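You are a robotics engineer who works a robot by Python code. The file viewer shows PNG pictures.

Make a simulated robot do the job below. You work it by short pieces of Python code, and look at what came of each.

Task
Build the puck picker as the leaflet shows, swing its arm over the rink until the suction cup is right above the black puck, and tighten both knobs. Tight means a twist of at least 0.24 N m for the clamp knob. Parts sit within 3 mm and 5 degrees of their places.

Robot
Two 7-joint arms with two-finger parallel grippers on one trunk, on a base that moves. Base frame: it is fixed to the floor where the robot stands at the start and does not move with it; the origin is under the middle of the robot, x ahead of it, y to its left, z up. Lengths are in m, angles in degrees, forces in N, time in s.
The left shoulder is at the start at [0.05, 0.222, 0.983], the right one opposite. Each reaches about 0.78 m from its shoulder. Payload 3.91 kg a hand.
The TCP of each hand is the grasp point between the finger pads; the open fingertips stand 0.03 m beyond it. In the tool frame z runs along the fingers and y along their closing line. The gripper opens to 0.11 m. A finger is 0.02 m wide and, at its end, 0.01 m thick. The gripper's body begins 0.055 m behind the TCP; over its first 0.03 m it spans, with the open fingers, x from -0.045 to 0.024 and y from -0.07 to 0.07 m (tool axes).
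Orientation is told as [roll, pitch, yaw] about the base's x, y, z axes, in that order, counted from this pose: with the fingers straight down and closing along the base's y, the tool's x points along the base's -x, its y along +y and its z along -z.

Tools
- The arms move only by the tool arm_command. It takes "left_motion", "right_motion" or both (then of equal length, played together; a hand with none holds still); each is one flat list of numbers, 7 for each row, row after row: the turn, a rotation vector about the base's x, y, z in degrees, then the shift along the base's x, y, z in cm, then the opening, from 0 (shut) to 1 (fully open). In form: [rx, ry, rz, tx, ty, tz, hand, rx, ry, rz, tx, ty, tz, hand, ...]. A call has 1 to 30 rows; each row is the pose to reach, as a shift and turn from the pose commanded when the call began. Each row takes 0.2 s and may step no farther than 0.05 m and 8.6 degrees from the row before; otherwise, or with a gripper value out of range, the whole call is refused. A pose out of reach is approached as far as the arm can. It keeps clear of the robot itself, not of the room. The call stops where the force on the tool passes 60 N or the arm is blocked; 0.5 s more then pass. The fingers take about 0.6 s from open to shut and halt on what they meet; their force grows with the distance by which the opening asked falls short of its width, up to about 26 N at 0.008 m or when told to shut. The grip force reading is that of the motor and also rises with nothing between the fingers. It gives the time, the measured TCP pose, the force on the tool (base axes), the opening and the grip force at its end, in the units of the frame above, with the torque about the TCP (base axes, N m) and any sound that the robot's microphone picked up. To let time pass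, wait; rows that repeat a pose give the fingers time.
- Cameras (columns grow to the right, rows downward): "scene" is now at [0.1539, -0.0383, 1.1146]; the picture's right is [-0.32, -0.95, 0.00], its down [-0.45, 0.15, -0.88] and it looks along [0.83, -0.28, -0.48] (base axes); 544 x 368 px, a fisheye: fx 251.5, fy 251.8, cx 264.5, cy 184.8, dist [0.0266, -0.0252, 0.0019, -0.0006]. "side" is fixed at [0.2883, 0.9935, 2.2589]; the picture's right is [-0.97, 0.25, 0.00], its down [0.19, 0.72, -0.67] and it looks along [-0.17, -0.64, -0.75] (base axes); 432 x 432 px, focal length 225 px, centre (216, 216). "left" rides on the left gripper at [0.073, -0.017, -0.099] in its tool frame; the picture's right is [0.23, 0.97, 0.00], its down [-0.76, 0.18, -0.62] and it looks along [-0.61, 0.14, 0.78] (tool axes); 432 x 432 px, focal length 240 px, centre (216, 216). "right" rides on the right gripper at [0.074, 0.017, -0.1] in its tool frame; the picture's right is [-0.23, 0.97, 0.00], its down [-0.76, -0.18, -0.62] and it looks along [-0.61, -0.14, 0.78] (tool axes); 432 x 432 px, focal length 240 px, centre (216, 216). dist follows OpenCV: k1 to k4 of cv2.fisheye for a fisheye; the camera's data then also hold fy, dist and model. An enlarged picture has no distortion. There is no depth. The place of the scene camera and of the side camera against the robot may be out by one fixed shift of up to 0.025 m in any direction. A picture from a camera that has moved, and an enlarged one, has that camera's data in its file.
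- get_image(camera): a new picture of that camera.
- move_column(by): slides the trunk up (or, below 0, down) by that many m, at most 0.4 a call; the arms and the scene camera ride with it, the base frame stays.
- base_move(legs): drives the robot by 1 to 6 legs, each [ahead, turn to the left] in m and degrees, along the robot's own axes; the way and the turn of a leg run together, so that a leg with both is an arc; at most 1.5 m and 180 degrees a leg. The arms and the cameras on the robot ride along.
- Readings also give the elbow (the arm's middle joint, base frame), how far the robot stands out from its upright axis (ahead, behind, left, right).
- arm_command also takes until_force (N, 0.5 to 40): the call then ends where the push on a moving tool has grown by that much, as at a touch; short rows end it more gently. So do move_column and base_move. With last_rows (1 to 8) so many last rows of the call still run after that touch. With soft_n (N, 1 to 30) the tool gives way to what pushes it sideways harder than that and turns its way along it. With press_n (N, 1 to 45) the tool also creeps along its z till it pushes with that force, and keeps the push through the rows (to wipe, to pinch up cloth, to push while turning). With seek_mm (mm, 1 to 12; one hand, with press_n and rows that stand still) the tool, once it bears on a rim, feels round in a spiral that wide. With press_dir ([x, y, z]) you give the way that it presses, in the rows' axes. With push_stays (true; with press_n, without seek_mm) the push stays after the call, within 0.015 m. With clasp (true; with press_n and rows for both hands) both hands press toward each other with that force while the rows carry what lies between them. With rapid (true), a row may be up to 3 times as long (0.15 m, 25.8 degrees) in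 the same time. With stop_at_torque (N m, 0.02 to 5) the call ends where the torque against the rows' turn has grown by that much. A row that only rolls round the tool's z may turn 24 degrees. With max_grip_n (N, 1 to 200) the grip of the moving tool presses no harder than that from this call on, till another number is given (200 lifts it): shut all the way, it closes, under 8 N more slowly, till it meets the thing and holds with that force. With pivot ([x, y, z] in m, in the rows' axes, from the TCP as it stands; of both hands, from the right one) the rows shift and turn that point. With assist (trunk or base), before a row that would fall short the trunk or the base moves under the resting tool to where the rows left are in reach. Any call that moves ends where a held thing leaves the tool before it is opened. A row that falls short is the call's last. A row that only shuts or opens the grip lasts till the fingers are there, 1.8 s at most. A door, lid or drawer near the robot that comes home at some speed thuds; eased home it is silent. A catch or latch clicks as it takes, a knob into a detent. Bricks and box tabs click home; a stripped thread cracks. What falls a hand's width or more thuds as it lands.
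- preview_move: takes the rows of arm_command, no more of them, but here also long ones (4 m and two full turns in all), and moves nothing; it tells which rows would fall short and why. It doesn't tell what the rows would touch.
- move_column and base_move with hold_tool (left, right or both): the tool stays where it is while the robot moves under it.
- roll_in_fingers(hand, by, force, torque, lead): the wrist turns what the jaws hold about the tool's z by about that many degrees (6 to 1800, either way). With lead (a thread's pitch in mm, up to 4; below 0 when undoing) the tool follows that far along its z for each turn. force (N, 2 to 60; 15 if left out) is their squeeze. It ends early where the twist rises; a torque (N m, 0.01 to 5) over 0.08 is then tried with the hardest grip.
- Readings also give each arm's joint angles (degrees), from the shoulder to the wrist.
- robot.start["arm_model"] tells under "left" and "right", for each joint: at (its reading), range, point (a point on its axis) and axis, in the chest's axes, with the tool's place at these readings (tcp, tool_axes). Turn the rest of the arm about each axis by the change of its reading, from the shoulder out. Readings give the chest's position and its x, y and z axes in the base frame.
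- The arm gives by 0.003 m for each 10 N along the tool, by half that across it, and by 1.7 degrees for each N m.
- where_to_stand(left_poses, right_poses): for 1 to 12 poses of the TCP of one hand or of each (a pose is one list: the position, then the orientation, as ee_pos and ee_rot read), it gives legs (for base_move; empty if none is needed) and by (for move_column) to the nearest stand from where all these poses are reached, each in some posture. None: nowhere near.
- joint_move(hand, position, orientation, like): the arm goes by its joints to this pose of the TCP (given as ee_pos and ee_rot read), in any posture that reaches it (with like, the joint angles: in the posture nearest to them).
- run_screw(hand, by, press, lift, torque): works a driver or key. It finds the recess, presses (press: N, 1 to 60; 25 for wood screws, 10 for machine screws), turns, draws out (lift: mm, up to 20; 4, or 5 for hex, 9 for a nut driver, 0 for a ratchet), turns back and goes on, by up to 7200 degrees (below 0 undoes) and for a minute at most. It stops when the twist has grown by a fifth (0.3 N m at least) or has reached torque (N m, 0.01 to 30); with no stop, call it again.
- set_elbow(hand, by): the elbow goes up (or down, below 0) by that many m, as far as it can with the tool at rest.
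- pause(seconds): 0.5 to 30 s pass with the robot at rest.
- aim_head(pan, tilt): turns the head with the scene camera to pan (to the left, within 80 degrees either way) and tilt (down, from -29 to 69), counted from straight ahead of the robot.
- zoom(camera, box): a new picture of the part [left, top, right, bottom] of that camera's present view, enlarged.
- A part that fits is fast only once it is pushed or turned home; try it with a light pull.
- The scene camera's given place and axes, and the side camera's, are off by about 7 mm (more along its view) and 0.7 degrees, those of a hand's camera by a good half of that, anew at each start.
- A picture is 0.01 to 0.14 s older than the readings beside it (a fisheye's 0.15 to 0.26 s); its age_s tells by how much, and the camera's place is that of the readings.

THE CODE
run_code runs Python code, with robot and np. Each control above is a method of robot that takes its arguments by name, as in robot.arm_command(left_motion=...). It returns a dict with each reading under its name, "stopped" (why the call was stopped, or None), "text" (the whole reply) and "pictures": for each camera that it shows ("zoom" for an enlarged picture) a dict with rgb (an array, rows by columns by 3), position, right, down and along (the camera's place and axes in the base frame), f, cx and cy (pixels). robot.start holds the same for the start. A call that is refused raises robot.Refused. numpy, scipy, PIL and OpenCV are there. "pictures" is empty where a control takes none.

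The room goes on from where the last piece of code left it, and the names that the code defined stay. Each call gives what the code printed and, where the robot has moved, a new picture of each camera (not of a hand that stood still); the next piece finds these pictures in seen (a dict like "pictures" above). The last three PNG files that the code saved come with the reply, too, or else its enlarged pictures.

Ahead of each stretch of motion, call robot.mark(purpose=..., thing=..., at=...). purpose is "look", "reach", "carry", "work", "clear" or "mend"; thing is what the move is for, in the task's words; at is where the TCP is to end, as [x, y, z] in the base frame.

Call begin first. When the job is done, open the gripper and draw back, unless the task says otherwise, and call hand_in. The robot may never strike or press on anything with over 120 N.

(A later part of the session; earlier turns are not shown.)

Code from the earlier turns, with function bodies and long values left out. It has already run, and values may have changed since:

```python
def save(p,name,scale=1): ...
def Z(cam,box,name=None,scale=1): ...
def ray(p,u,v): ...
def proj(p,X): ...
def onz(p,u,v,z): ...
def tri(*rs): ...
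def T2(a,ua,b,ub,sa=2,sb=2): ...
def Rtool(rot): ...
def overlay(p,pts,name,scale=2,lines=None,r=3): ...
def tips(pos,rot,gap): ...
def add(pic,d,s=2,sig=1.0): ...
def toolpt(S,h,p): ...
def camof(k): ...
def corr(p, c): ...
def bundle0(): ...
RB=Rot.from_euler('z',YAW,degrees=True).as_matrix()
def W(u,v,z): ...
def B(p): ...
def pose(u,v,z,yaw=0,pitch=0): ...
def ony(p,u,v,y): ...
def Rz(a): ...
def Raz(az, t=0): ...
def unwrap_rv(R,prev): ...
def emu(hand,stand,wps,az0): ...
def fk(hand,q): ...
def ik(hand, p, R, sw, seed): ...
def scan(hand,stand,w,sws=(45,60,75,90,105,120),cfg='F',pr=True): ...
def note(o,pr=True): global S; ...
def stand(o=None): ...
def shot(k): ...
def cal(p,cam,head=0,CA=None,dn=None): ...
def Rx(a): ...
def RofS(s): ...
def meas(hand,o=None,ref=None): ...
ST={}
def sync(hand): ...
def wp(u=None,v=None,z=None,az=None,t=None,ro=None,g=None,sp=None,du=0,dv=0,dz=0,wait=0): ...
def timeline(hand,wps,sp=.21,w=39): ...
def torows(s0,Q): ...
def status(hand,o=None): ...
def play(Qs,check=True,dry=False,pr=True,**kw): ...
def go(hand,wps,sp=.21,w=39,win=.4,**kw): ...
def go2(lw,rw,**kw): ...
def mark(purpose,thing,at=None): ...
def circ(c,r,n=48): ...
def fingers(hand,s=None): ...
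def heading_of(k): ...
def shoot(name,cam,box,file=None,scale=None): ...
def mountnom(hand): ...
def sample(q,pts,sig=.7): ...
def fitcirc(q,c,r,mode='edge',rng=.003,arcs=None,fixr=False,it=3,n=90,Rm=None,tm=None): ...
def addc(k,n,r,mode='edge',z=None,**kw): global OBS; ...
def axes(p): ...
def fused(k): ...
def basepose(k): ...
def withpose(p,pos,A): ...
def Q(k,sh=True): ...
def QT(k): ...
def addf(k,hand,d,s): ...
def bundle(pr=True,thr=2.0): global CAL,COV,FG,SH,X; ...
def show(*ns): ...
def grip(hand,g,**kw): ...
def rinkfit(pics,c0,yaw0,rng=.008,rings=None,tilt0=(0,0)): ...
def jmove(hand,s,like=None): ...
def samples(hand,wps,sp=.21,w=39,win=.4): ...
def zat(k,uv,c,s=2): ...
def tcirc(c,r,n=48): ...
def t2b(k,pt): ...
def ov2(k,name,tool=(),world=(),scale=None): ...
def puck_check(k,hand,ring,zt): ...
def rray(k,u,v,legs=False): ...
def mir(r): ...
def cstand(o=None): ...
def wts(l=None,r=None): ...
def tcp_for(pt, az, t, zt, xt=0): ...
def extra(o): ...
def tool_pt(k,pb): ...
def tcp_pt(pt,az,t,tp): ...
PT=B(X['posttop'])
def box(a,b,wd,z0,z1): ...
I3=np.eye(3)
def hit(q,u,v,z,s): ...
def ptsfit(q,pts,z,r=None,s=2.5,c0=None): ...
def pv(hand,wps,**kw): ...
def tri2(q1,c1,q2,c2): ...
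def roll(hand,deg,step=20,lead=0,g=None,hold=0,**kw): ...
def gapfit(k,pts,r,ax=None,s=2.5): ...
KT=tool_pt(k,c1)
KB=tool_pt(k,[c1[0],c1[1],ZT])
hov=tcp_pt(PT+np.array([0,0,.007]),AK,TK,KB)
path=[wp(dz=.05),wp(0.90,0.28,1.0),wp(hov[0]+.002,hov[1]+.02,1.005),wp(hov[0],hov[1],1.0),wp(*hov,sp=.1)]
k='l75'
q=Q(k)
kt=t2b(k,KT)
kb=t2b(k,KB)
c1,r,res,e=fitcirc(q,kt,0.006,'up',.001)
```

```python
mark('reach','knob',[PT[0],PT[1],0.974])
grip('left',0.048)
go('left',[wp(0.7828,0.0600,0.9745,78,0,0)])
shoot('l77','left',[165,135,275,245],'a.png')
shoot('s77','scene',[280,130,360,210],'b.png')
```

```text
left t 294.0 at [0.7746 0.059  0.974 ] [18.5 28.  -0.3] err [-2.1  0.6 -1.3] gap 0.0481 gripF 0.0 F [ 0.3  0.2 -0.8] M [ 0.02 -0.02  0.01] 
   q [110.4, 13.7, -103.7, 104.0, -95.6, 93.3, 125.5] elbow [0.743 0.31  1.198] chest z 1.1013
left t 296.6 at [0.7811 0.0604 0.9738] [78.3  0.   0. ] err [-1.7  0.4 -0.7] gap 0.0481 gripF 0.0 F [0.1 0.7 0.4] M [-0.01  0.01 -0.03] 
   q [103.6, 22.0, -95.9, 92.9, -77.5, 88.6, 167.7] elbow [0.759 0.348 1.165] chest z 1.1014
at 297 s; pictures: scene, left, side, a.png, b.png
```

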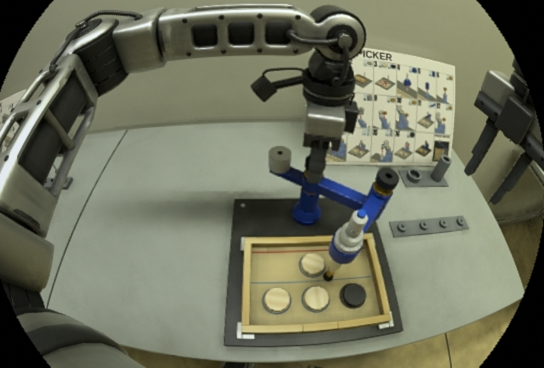

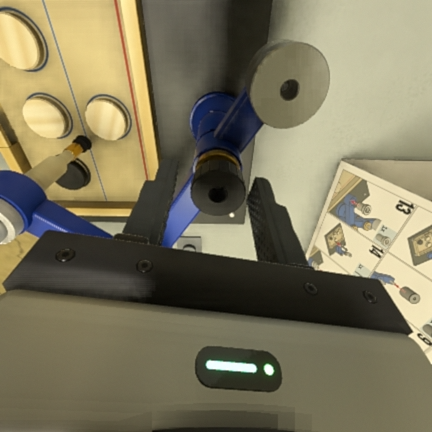

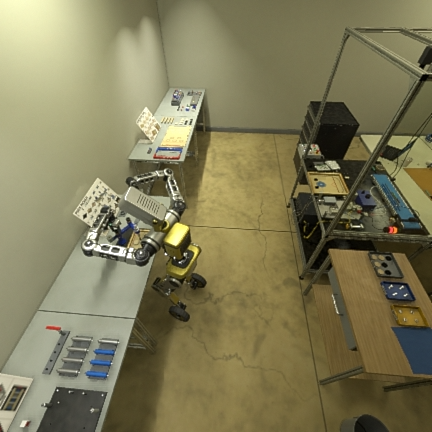

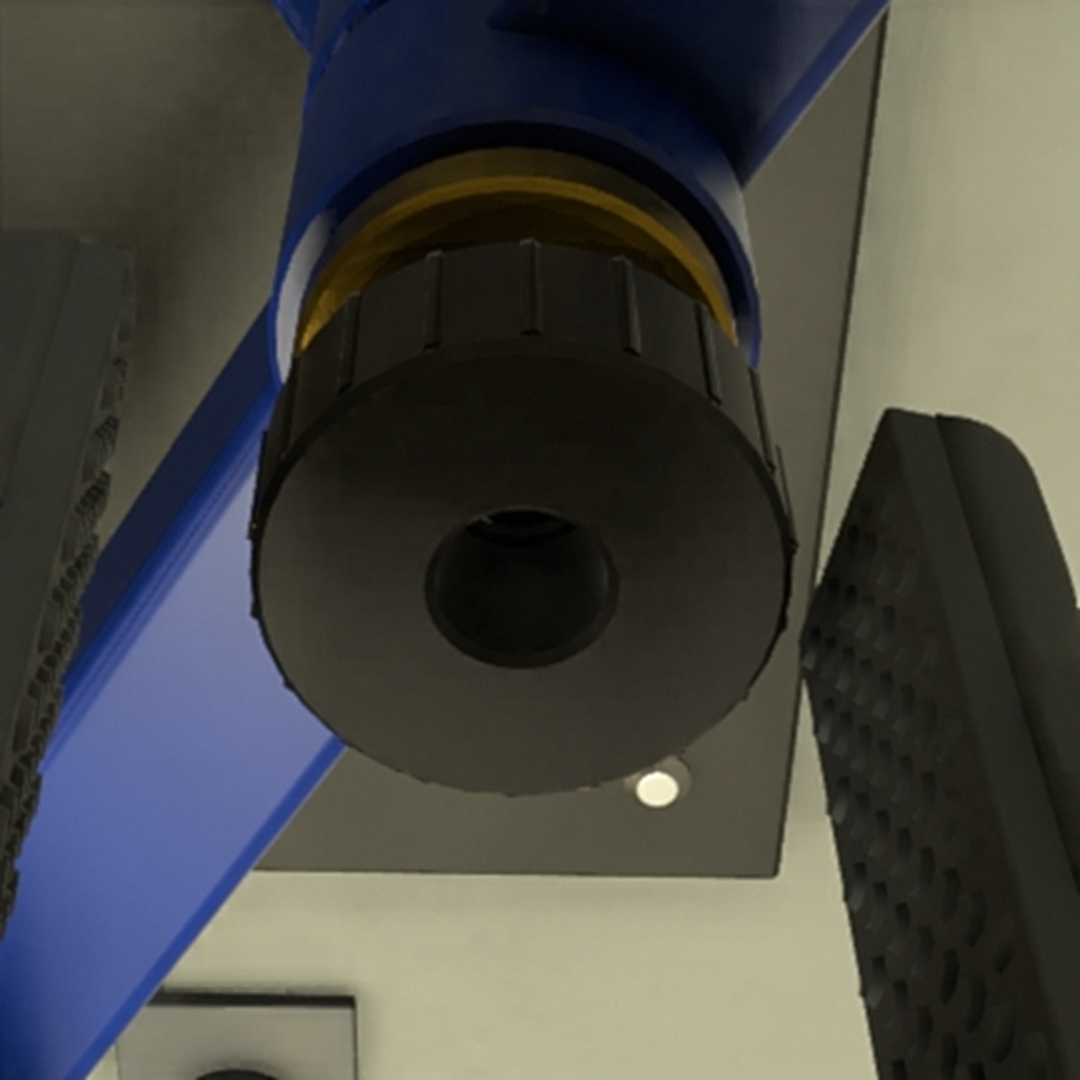

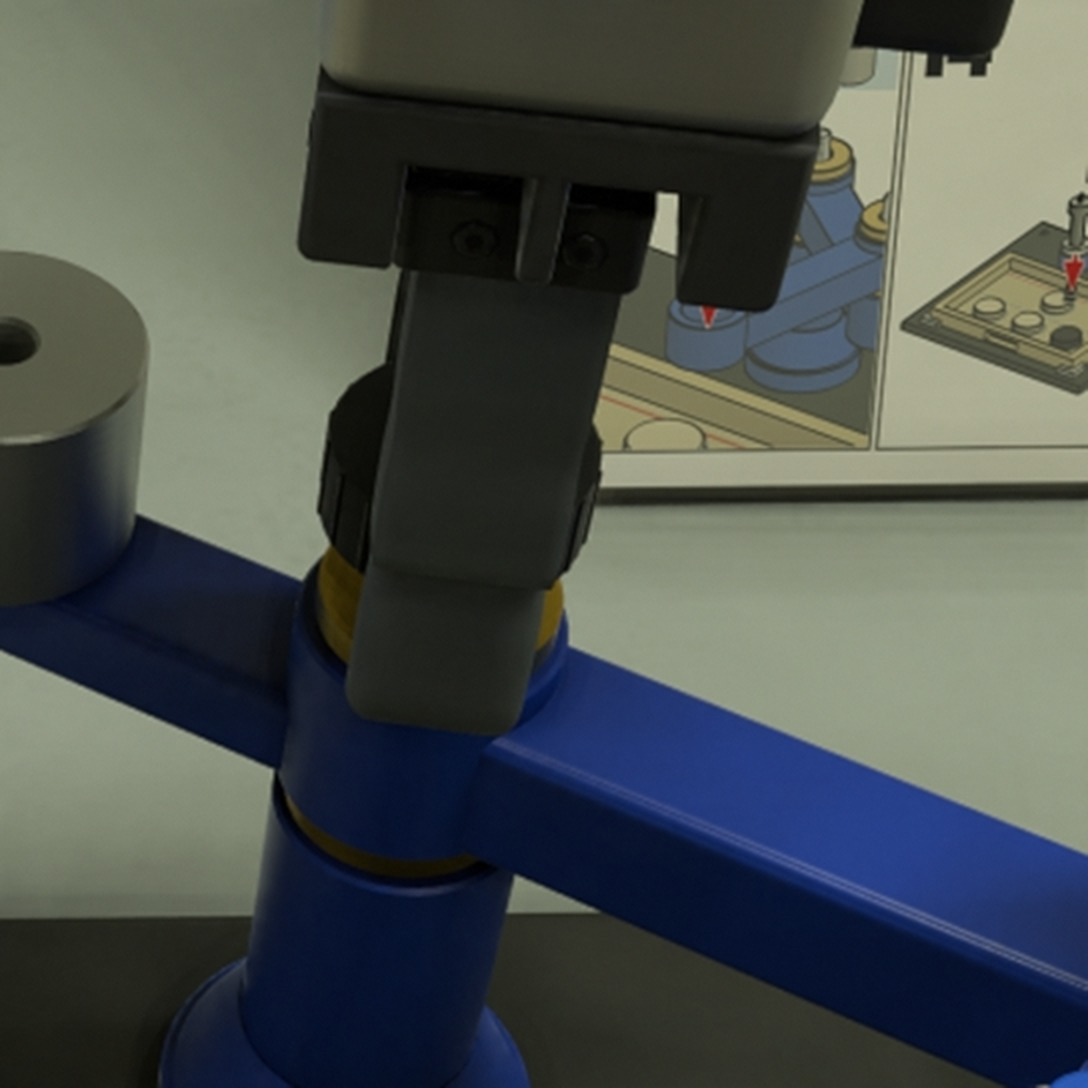

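```python
q=QT('l77')
for z in [0.013,0.0145,0.016]:
    c,r,res,e=fitcirc(q,onz(q,522/2.5,588/2.5,z),0.006,'up',.001,Rm=I3)
    c2,r2,res2,e=fitcirc(q,c,0.0165,'edge',.0012,Rm=I3);print(z,c.round(5),round(r,5),res,c2.round(5),round(r2,5),res2)
print(tool_pt('l77',[PT[0],PT[1],0.96]))
print('washer',gapfit('l77',[(297,350),(330,275),(390,212),(450,184),(510,176),(580,187),(650,222),(705,280),(735,340)],.016,[-0.0002]))
```

```text
0.013 [0.0004 0.0021 0.013 ] 0.00596 0.06954887811824784 [0.001  0.0019 0.013 ] 0.01678 0.058937655008403644
0.0145 [-0.0006  0.0023  0.0145] 0.00603 0.06957807822777175 [0.     0.0022 0.0145] 0.01698 0.06103312804591962
0.016 [-0.0015  0.0026  0.016 ] 0.00611 0.06962794165852206 [-0.0009  0.0024  0.016 ] 0.01719 0.06675489939126852
[0.0007 0.0024 0.0136]
washer (array([0.0392, 0.0021]), np.float64(0.39))
at 297 s; pictures: none, as the robot has not moved
```

```python
mark('work','knob',[PT[0],PT[1],0.972])
q=ST['left'].copy();q[0]+=.0021;q[1]-=.0005
q1=q.copy();q1[6]=.04
q2=q.copy();q2[6]=0
play({'left':np.array([q1,q2,q2,q2])},check=False)
o=roll('left',312,step=24,press_n=3,stop_at_torque=0.15)
print([(k,o[k]) for k in o if 'allow' in k])
shoot('l78','left',[165,135,275,245],'a.png')
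shoot('s78','scene',[280,130,360,210],'b.png')
```

```text
left t 297.7 at [0.783 0.059 0.975] [78.3  0.  -0.2] err [-1.9 -0.5  0.5] gap 0.033 gripF 25.9 F [1.2 2.3 0. ] M [ 0.04 -0.07  0.01] 
   q [103.6, 21.9, -95.9, 92.5, -77.6, 88.7, 167.4] elbow [0.759 0.349 1.165] chest z 1.1014
left t 301.4 at [0.7844 0.0596 0.9725] [-234.    -0.1   -0.2] err [0. 0. 0.] gap 0.033 gripF 26.1 F [ 2.  -0.2  3.3] M [ 0.04 -0.02  0.03] 
   q [93.1, 21.7, -82.5, 92.5, -87.0, 98.5, -143.6] elbow [0.765 0.345 1.119] chest z 1.1014
[("left joints allow a turn about the tool's z of", [20.0, -340.0])]
at 301 s; pictures: scene, left, side, a.png, b.png
```

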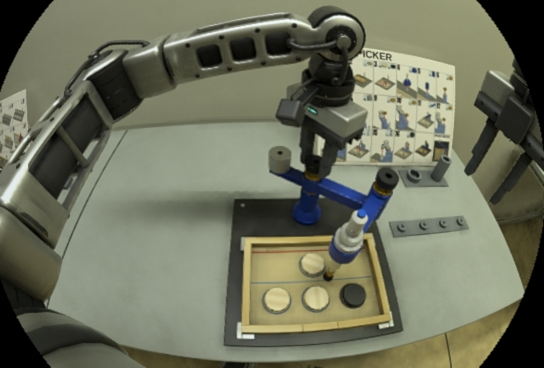

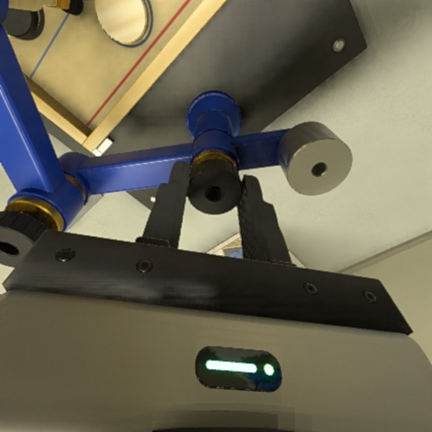

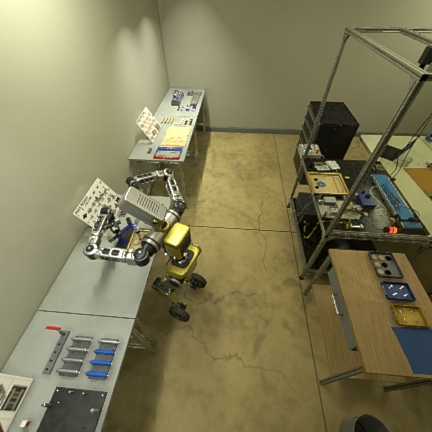

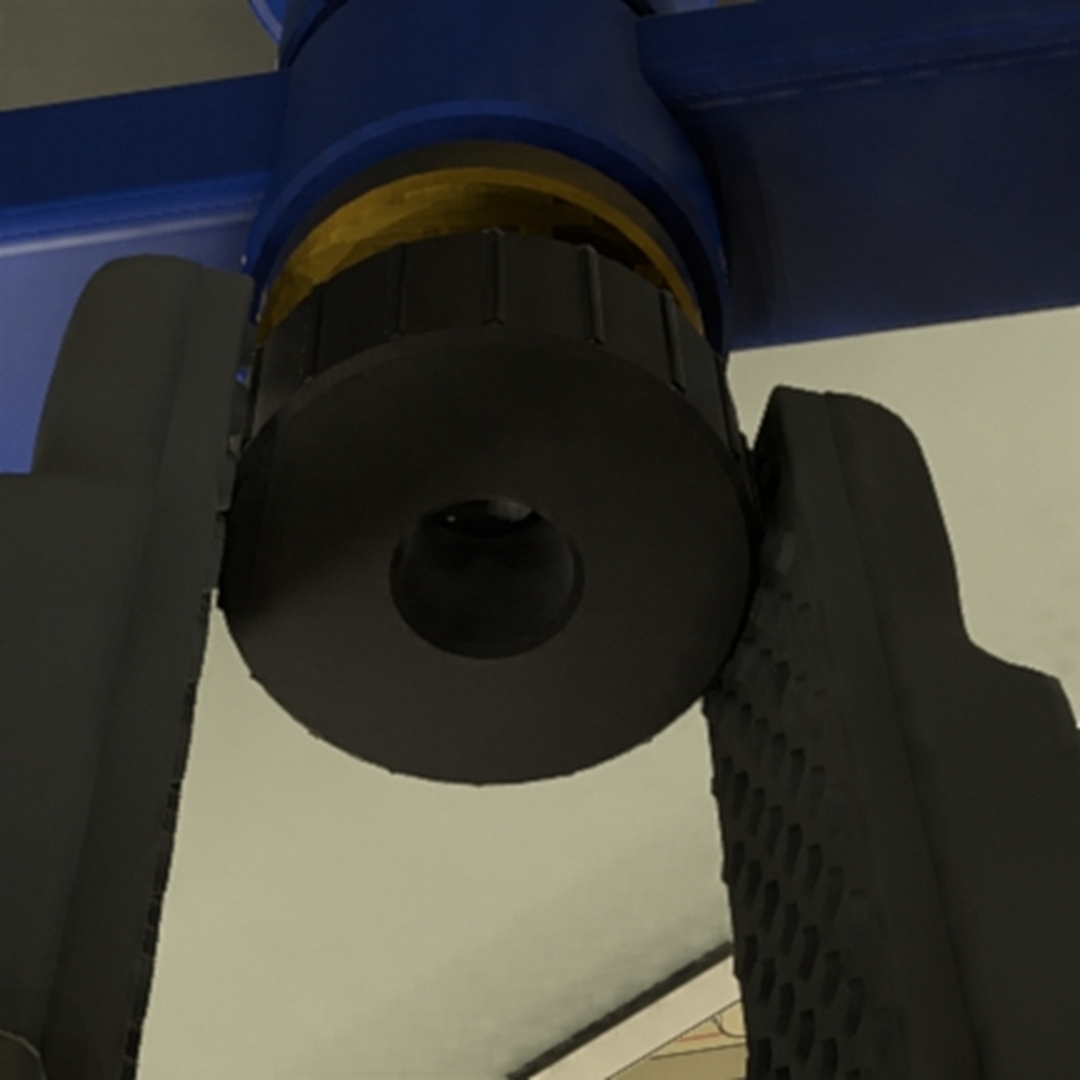

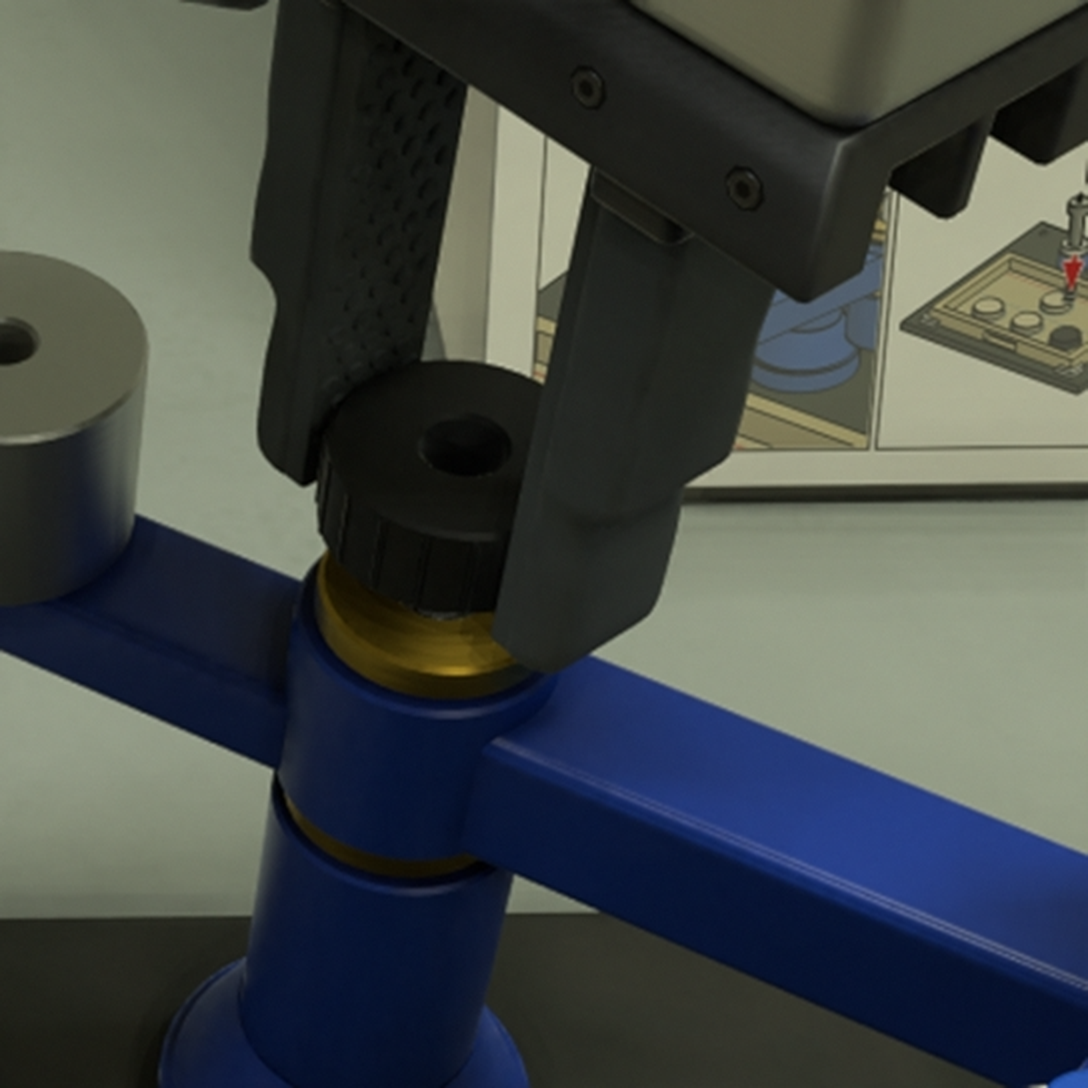

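```python
def knobz(k,xy,z0,arcs=None):
    qs=Q(k);o=B(qs['position'])
    c,r,res,e=fitcirc(qs,[xy[0],xy[1],z0],0.006,'up',.0015,arcs=arcs,fixr=True)
    d=c-o;s=((np.array(xy[:2])-o[:2])@d[:2])/(d[:2]@d[:2]);p=o+s*d
    return p.round(4),round(res,3)
print(knobz('s78',[0.783,0.0598],0.9585))
def stroke(hand,deg,back=None,tq=.15,press=3,gopen=.044):
    back=deg if back is None else back
    grip(hand,gopen,pr=False)
    roll(hand,-back,step=24)
    grip(hand,0,pr=False)
    return roll(hand,deg,step=24,press_n=press,stop_at_torque=tq)
for i in range(2):
    o=stroke('left',312)
    shoot('s79','scene',[280,130,360,210],'b.png')
    print(knobz('s79',[0.783,0.0598],0.9572-.0013*i))
    if o['stopped']: break
shoot('l79','left',[165,135,275,245],'a.png')
```

```text
(array([0.783 , 0.0598, 0.9583]), 0.132)
left t 305.1 at [0.7815 0.0597 0.9714] [78.2  0.2  0.1] err [0. 0. 0.] gap 0.044 gripF 0.0 F [ 0.7  0.2 -0.9] M [ 0.03  0.01 -0.01] 
   q [98.8, 21.9, -90.2, 92.4, -81.8, 92.9, 168.1] elbow [0.764 0.348 1.145] chest z 1.1014
left t 309.3 at [0.7844 0.0595 0.9705] [-234.2   -0.3   -0.2] err [0. 0. 0.] gap 0.0318 gripF 26.0 F [1.6 0.9 3.5] M [ 0.02 -0.13  0.06] 
   q [91.6, 21.6, -81.2, 92.5, -88.3, 99.2, -143.8] elbow [0.765 0.345 1.114] chest z 1.1015
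(array([0.783 , 0.0597, 0.9569]), 0.151)
left t 313.4 at [0.7839 0.06   0.9687] [78.   0.3 -0.5] err [0. 0. 0.] gap 0.0438 gripF 0.1 F [-0.1  0.7  0. ] M [-0.03  0.01 -0.01] 
   q [95.8, 21.9, -86.0, 92.8, -84.9, 96.0, 168.7] elbow [0.764 0.343 1.128] chest z 1.098
left t 317.6 at [0.784  0.0603 0.967 ] [-233.9   -0.4   -0.1] err [0. 0. 0.] gap 0.0322 gripF 26.4 F [ 2.2 -0.1  3.4] M [-0.16  0.06  0.05] 
   q [91.1, 21.7, -80.4, 92.8, -88.7, 99.8, -143.5] elbow [0.764 0.345 1.108] chest z 1.098
(array([0.783 , 0.0597, 0.9557]), 0.134)
at 318 s; pictures: scene, left, side, b.png, a.png
```

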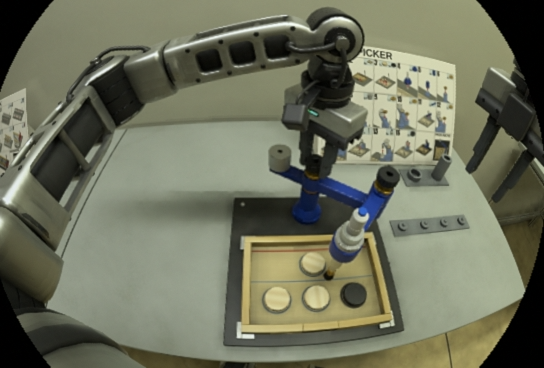

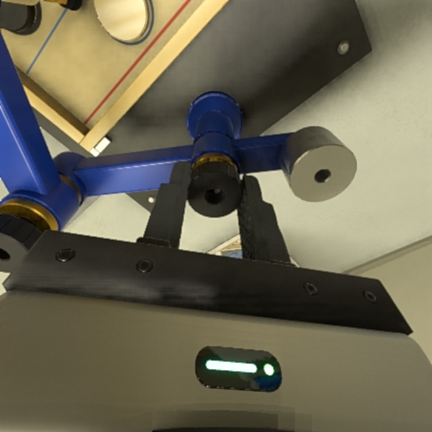

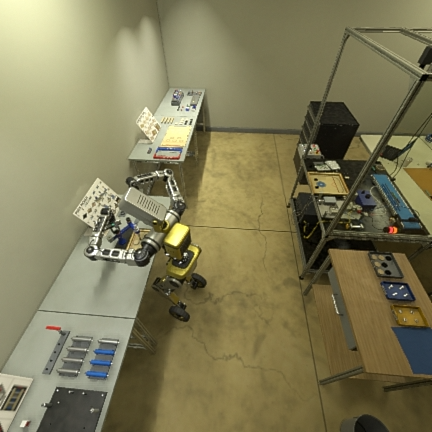

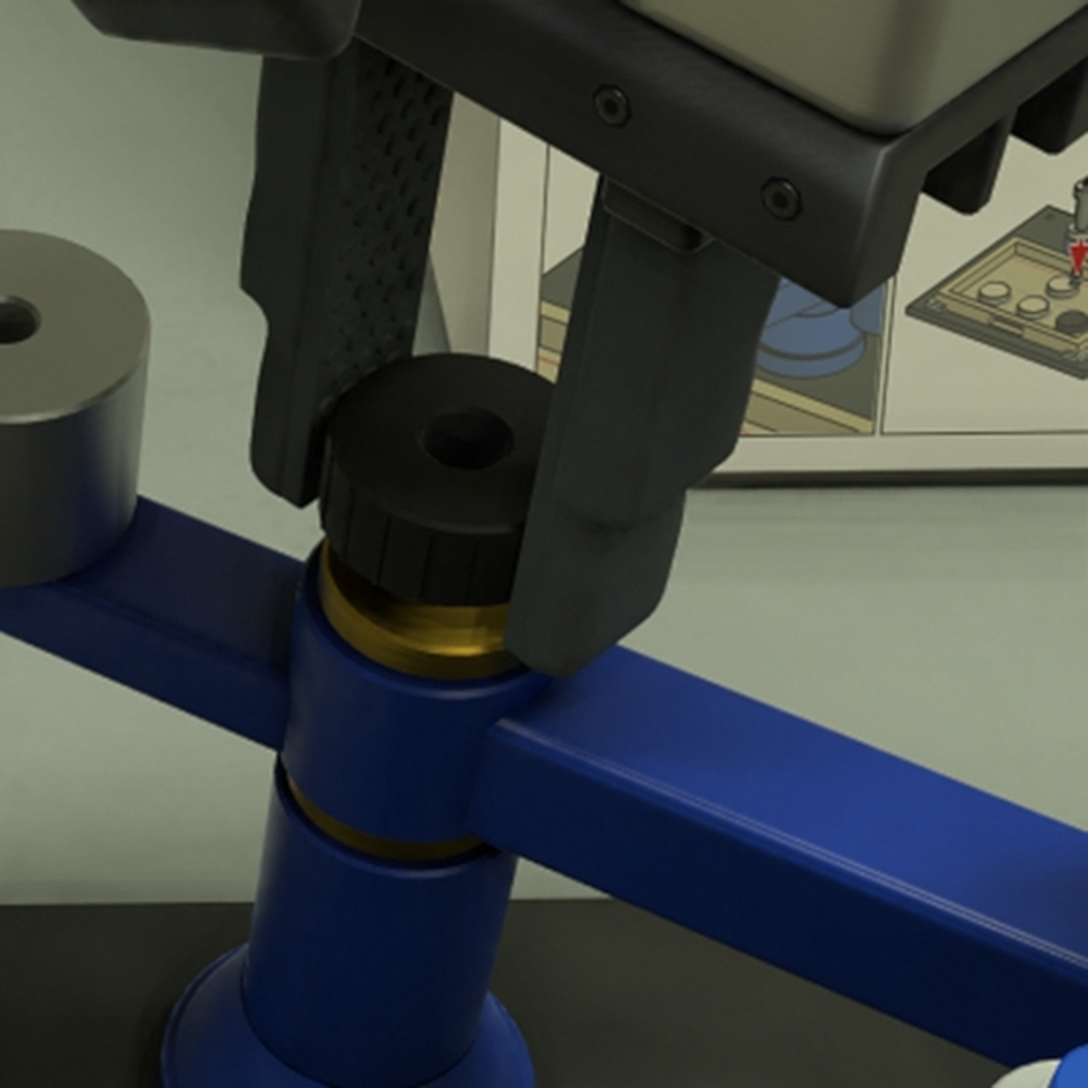

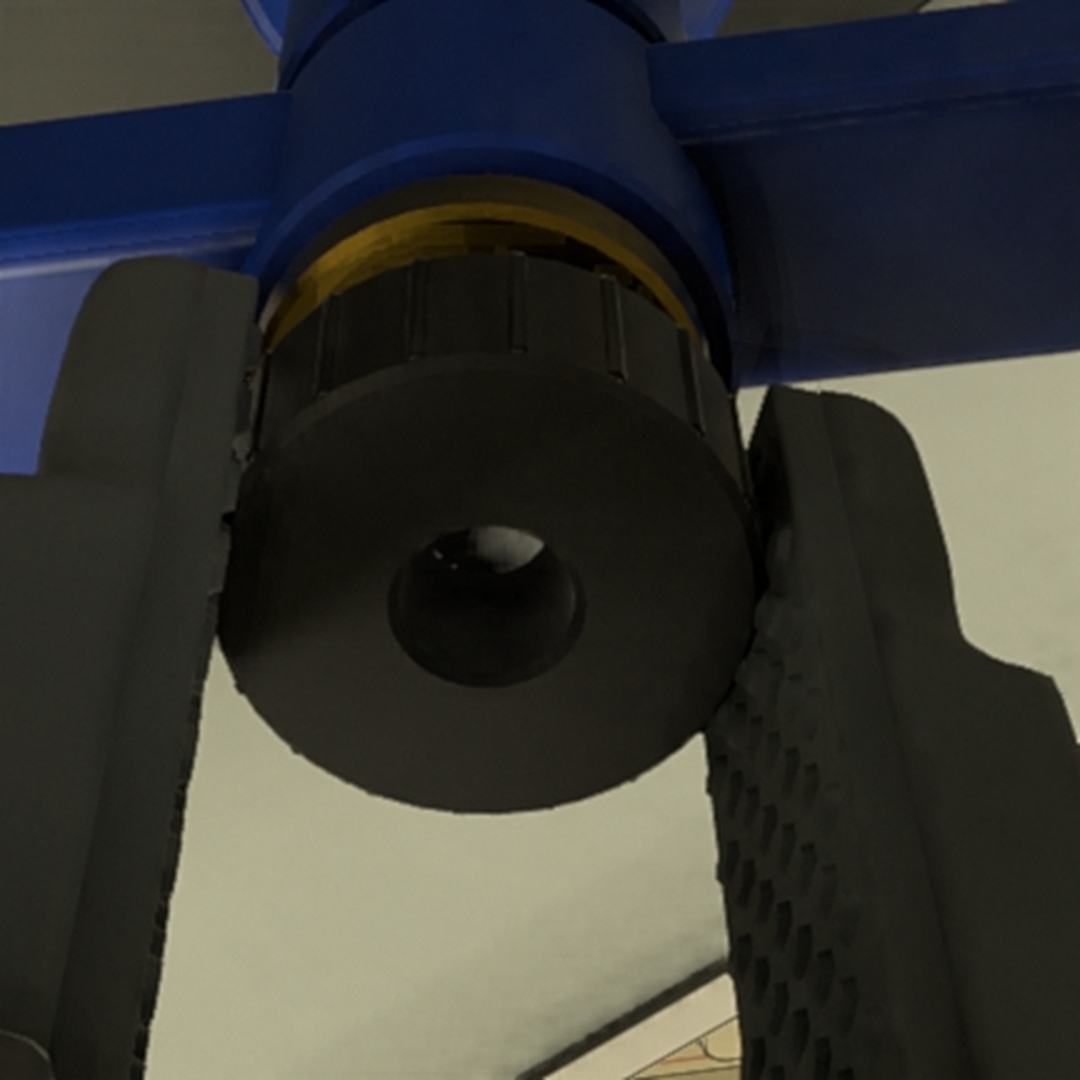

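```python
def rows_rel(hand,lst,**kw):
    # lst of (roll deg about tool z, bench shift xyz, gap)
    R=RB@RofS(ST[hand]);z=R[:,2];rows=[]
    for a,d,g in lst: rows+=list(z*a)+list(RB@np.array(d,float)*100)+[min(1,g/.11)]
    o=note(robot.arm_command(**{hand+'_motion':[round(float(x),4) for x in rows]},**kw))
    ST[hand][3]-=lst[-1][0];ST[hand][6]=lst[-1][2];sync(hand);extra(o);return o
rows_rel('left',[(0,[0,0,.0015],.044),(0,[-.0005,0,.003],.044)])
roll('left',-312,step=24)
grip('left',0,pr=False)
o=roll('left',288,step=24,press_n=3,stop_at_torque=.15)
shoot('s80','scene',[280,130,360,210],'b.png')
print(knobz('s80',[0.783,0.0598],0.9545))
shoot('l80','left',[165,135,275,245],'a.png')
```

```text
left t 321.5 at [0.7824 0.06   0.9685] [78.3  0.2 -0.1] err [0. 0. 0.] gap 0.0446 gripF 0.1 F [-0.6  0.8  0. ] M [0.   0.   0.01] 
   q [92.9, 21.8, -83.2, 93.0, -87.1, 97.8, 169.1] elbow [0.765 0.346 1.116] chest z 1.1007
left t 326.0 at [0.7836 0.0598 0.9664] [-210.1   -0.5   -0.1] err [0. 0. 0.] gap 0.0327 gripF 25.9 F [ 5.2 -0.1  3.3] M [-0.2  -0.11  0.04] 
   q [90.3, 21.7, -80.1, 93.1, -89.7, 99.8, -119.4] elbow [0.762 0.344 1.109] chest z 1.1008
(array([0.783 , 0.0598, 0.9546]), 0.158)
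at 326 s; pictures: scene, left, side, b.png, a.png
```

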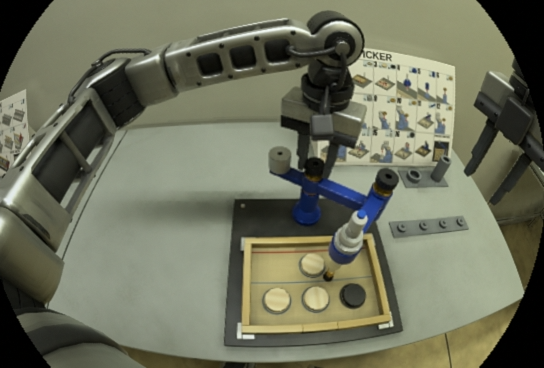

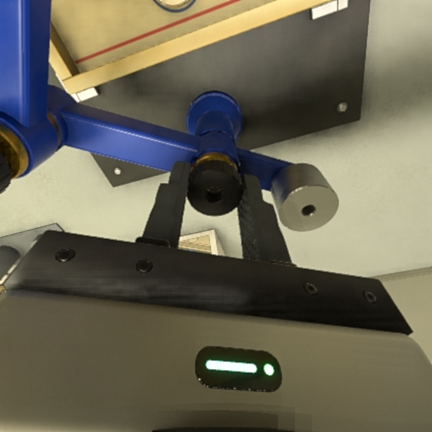

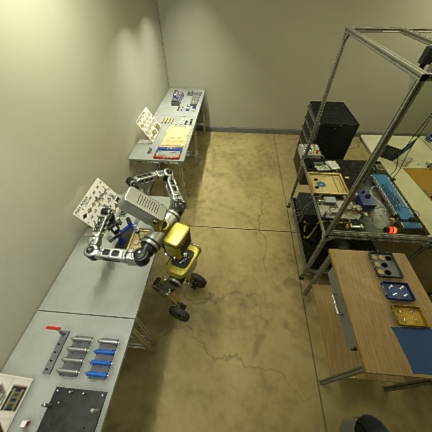

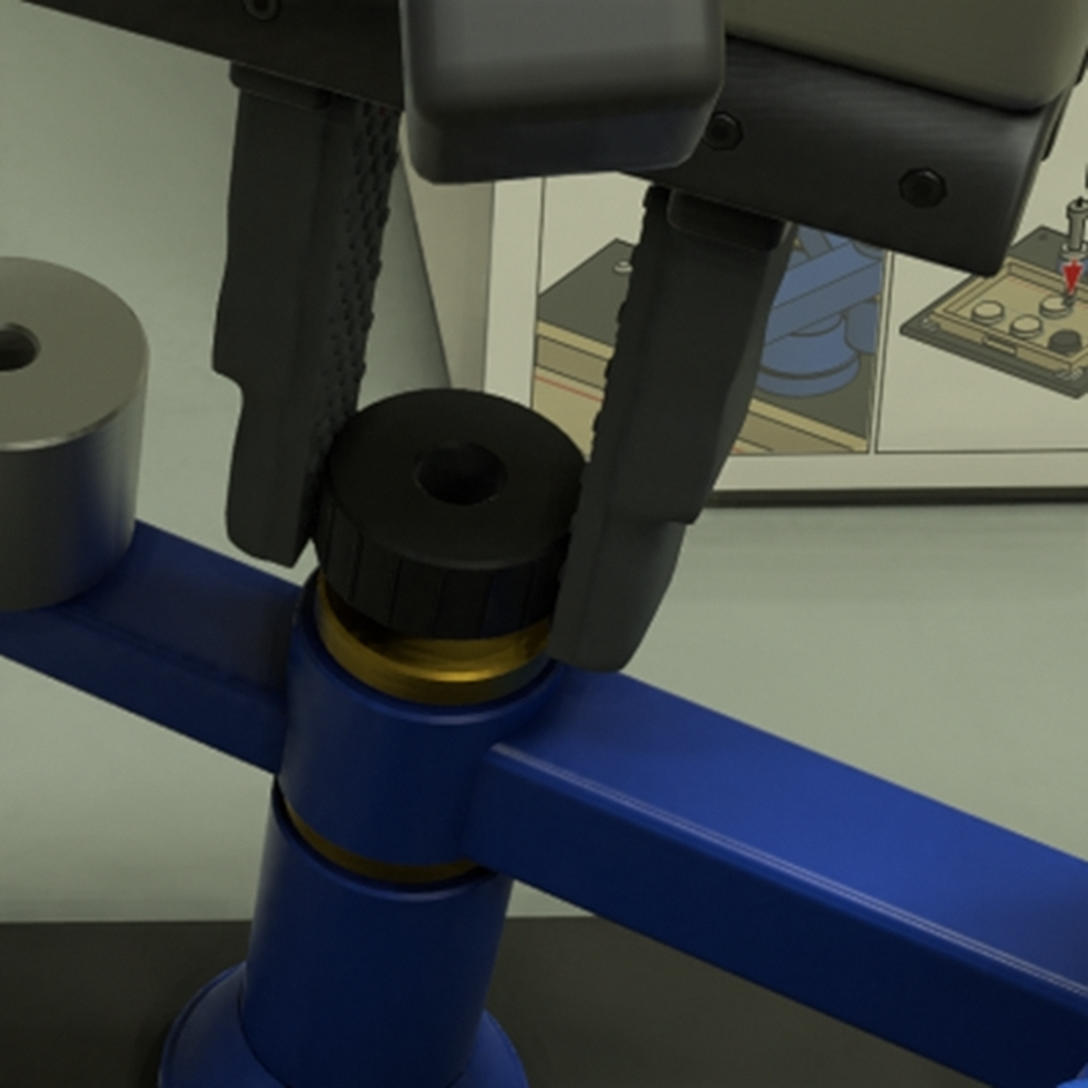

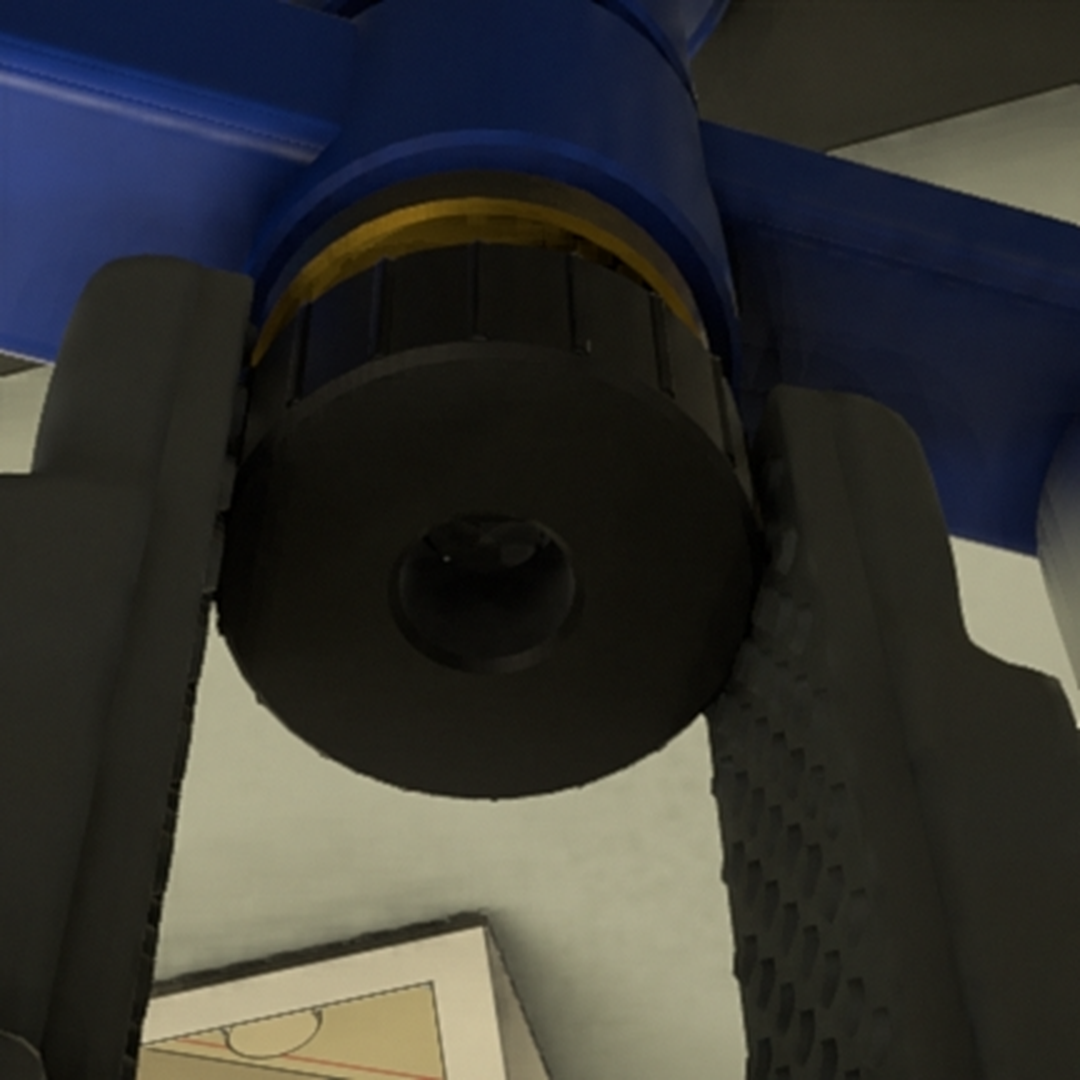

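```python
mark('clear','knob',[PT[0],PT[1],0.969])
rows_rel('left',[(0,[0.0005,0,.0015],.046),(0,[0.0005,0,.003],.046)])
roll('left',-256,step=24)
shoot('s81','scene',[305,200,385,320],'b.png')
shoot('l81','left',[0,0,432,432],'a.png',2)
shoot('r81','right',[170,140,270,260],'c.png')
```

```text
left t 329.4 at [0.7834 0.0597 0.9689] [46.3  0.9  0.3] err [0. 0. 0.] gap 0.0459 gripF 0.0 F [ 0.  -0.4 -0.4] M [0.03 0.   0.04] 
   q [91.1, 21.2, -81.4, 92.6, -89.0, 99.7, 137.1] elbow [0.767 0.345 1.111] chest z 1.105
at 329 s; pictures: scene, left, side, b.png, a.png, c.png
```

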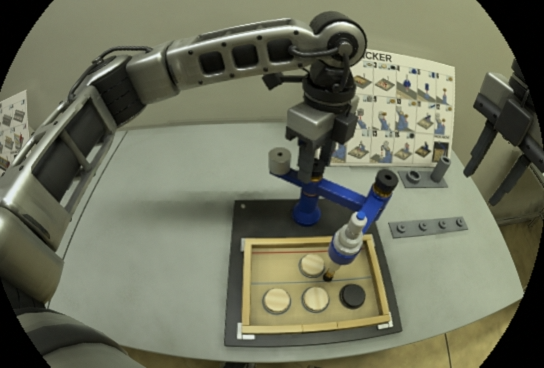

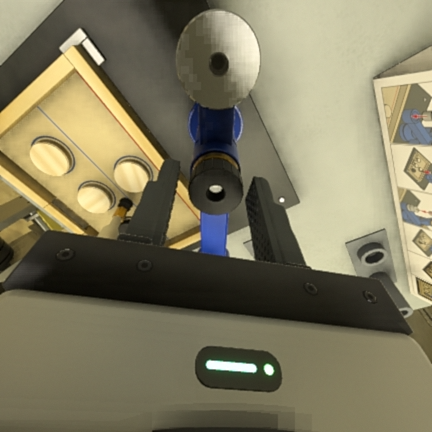

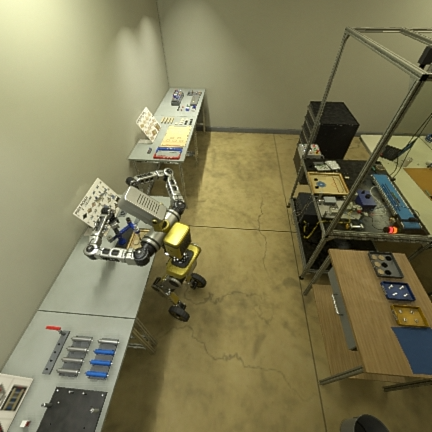

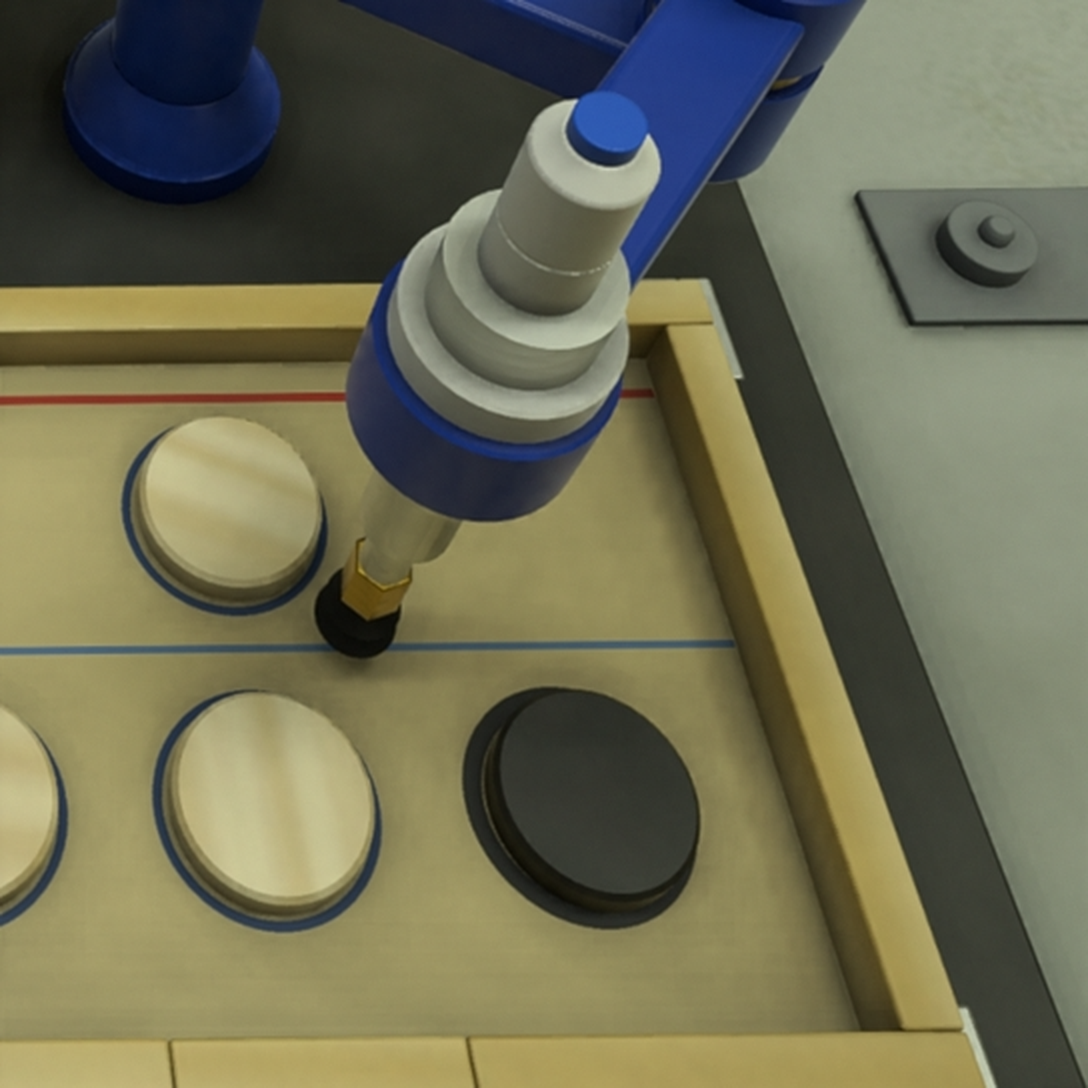

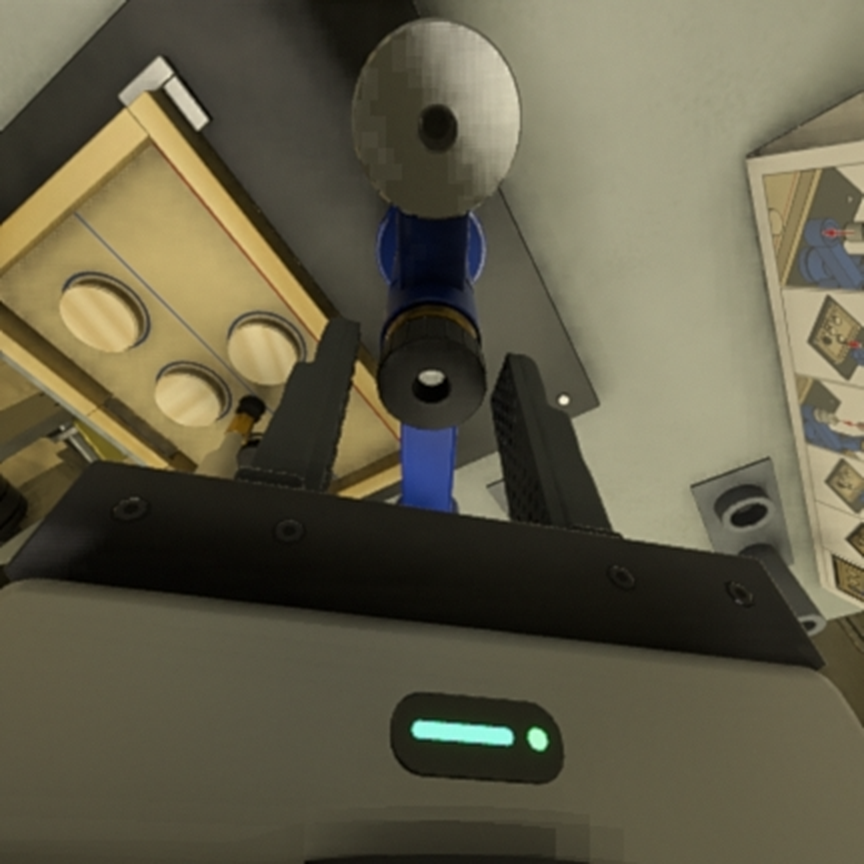

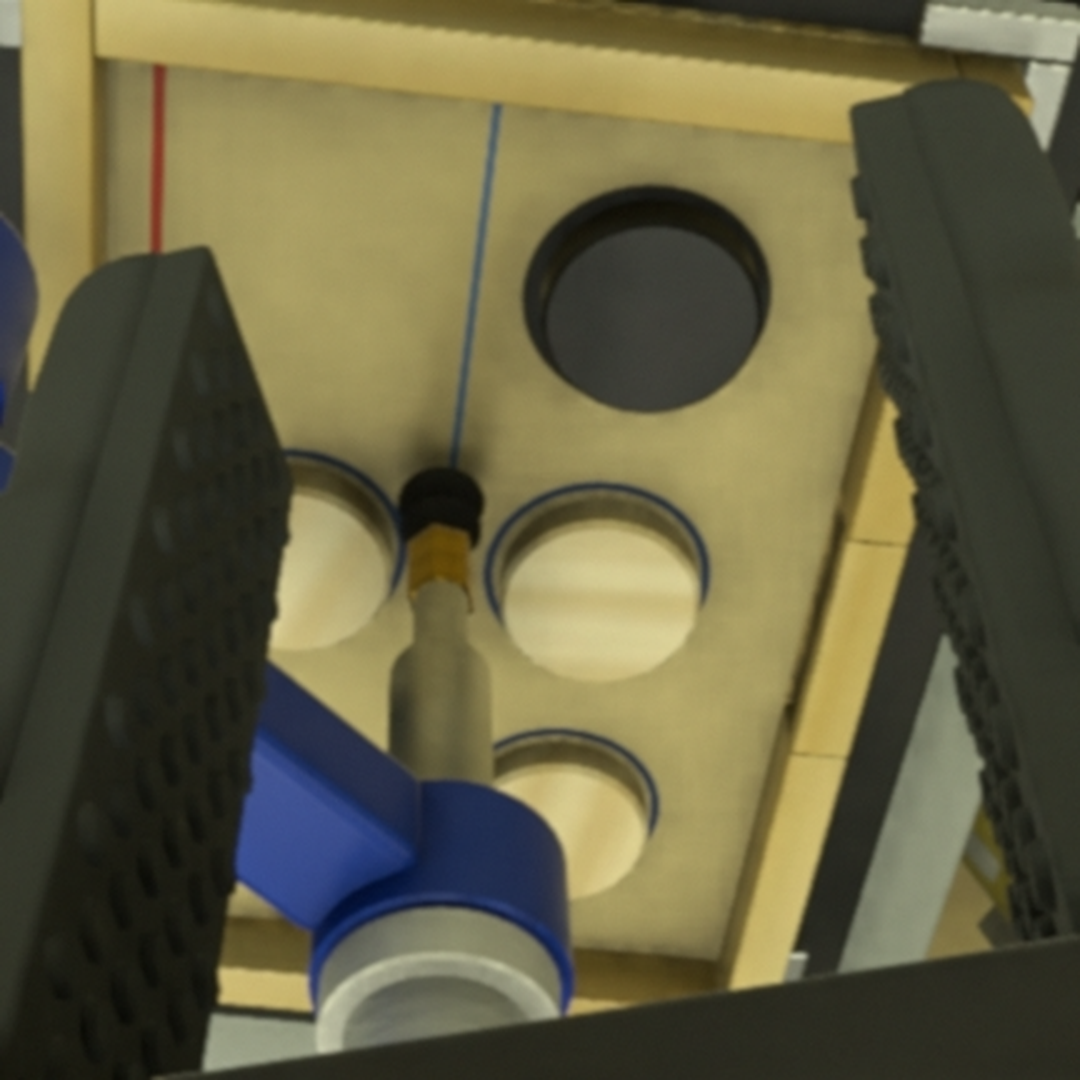

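```python
qs=Q('s81');q=Q('r81')
p1,r,res,e=fitcirc(qs,hit(qs,600,790,0.826,2),0.0195,'edge',.001);print('scene puck',p1.round(4),r,res)
f,res=ptsfit(q,[(546,315),(565,262),(610,232),(660,226),(720,245),(755,295),(750,355),(705,398),(650,411),(590,395),(555,355)],0.826,c0=p1);print('hand puck',f,res)
PK,rr=tri2(qs,p1,q,np.r_[f[:2],.826]);print('puck',PK.round(4),rr)
f1,res=ptsfit(qs,[(315,613),(320,633),(337,651),(360,658),(382,651),(395,634)],0.828,.0087,s=2,c0=[.638,.04]);print('scene cup',f1,res)
f2,res=ptsfit(q,[(399,503),(405,483),(422,470),(442,467),(465,473),(480,488),(484,505)],0.828,.0087,c0=[.638,.04]);print('hand cup',f2,res)
CU,rr=tri2(qs,np.r_[f1,.828],q,np.r_[f2,.828]);print('cup',CU.round(4),rr)
f,res=ptsfit(qs,[(572,118),(582,97),(605,91),(632,101),(647,125),(640,146),(617,153),(588,143)],1.021,s=2,c0=[.636,.04]);print('fit top',f,res)
f,res=ptsfit(qs,[(443,260),(460,305),(500,338),(550,350),(600,335),(628,298)],0.981,.014,s=2,c0=[.636,.04]);print('head',f,res)
for nm,px in [('M',(272,795)),('B',(230,502))]:
    p,r,res,e=fitcirc(qs,hit(qs,*px,0.826,2),0.0195,'edge',.001);print(nm,p.round(4),r,res)
rg,r,res,e=fitcirc(qs,[0.605,-0.0033,0.816],0.0235,'up',.001,arcs=[(70,230)]);print('ring',rg.round(4),r,res)
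```

```text
scene puck [ 0.6046 -0.0052  0.826 ] 0.019501027060735067 0.08724922498214681
hand puck [ 0.6042 -0.005   0.0196] 0.576
puck [ 0.6044 -0.0052  0.8264] [0.0001, 0.0001]
scene cup [0.6394 0.0382] 0.199
hand cup [0.639  0.0391] 0.405
cup [0.639  0.0385 0.8289] [0.0, 0.0]
fit top [0.6326 0.0403 0.0051] 0.165
head [0.6337 0.0403] 0.439
M [0.6041 0.0614 0.826 ] 0.020355549078760225 0.09864386050813419
B [0.6671 0.061  0.826 ] 0.020209435072253857 0.12465780907973921
ring [ 0.6048 -0.004   0.816 ] 0.023569587366699944 0.02267519161257281
at 329 s; pictures: none, as the robot has not moved
```

```python
AS,TS=80,30
hd=np.array([0.6338,0.0402])
gp=np.r_[hd-0.008*np.array([np.cos(np.radians(AS)),np.sin(np.radians(AS))]),1.002];print(gp)
pre=gp-Raz(AS,TS)[:,2]*.05
path=[wp(0.63,-0.06,1.075,45,20,g=.046),wp(*pre,AS,TS),wp(*gp,sp=.1)]
tgt=gp+np.r_[PK[:2]-hd,.002]
pv('right',path+[wp(*tgt)])
mark('reach','quill',gp)
go('right',path)
shoot('r82','right',[160,120,290,250],'a.png')
shoot('s82','scene',[305,200,385,320],'b.png')
```

```text
[0.6324 0.0323 1.002 ]
26 every row is in reach
right t 334.7 at [0.6336 0.0331 1.0041] [80.  29.8  0.1] err [1.2 0.8 2.1] gap 0.0457 gripF 0.0 F [-0.   0.3  0. ] M [-0.01 -0.01  0.01] 
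   q [86.0, 38.5, -71.3, 125.4, -76.9, 75.8, -11.9] elbow [ 0.494 -0.308  1.09 ] chest z 1.1027
at 335 s; pictures: scene, right, side, a.png, b.png
```

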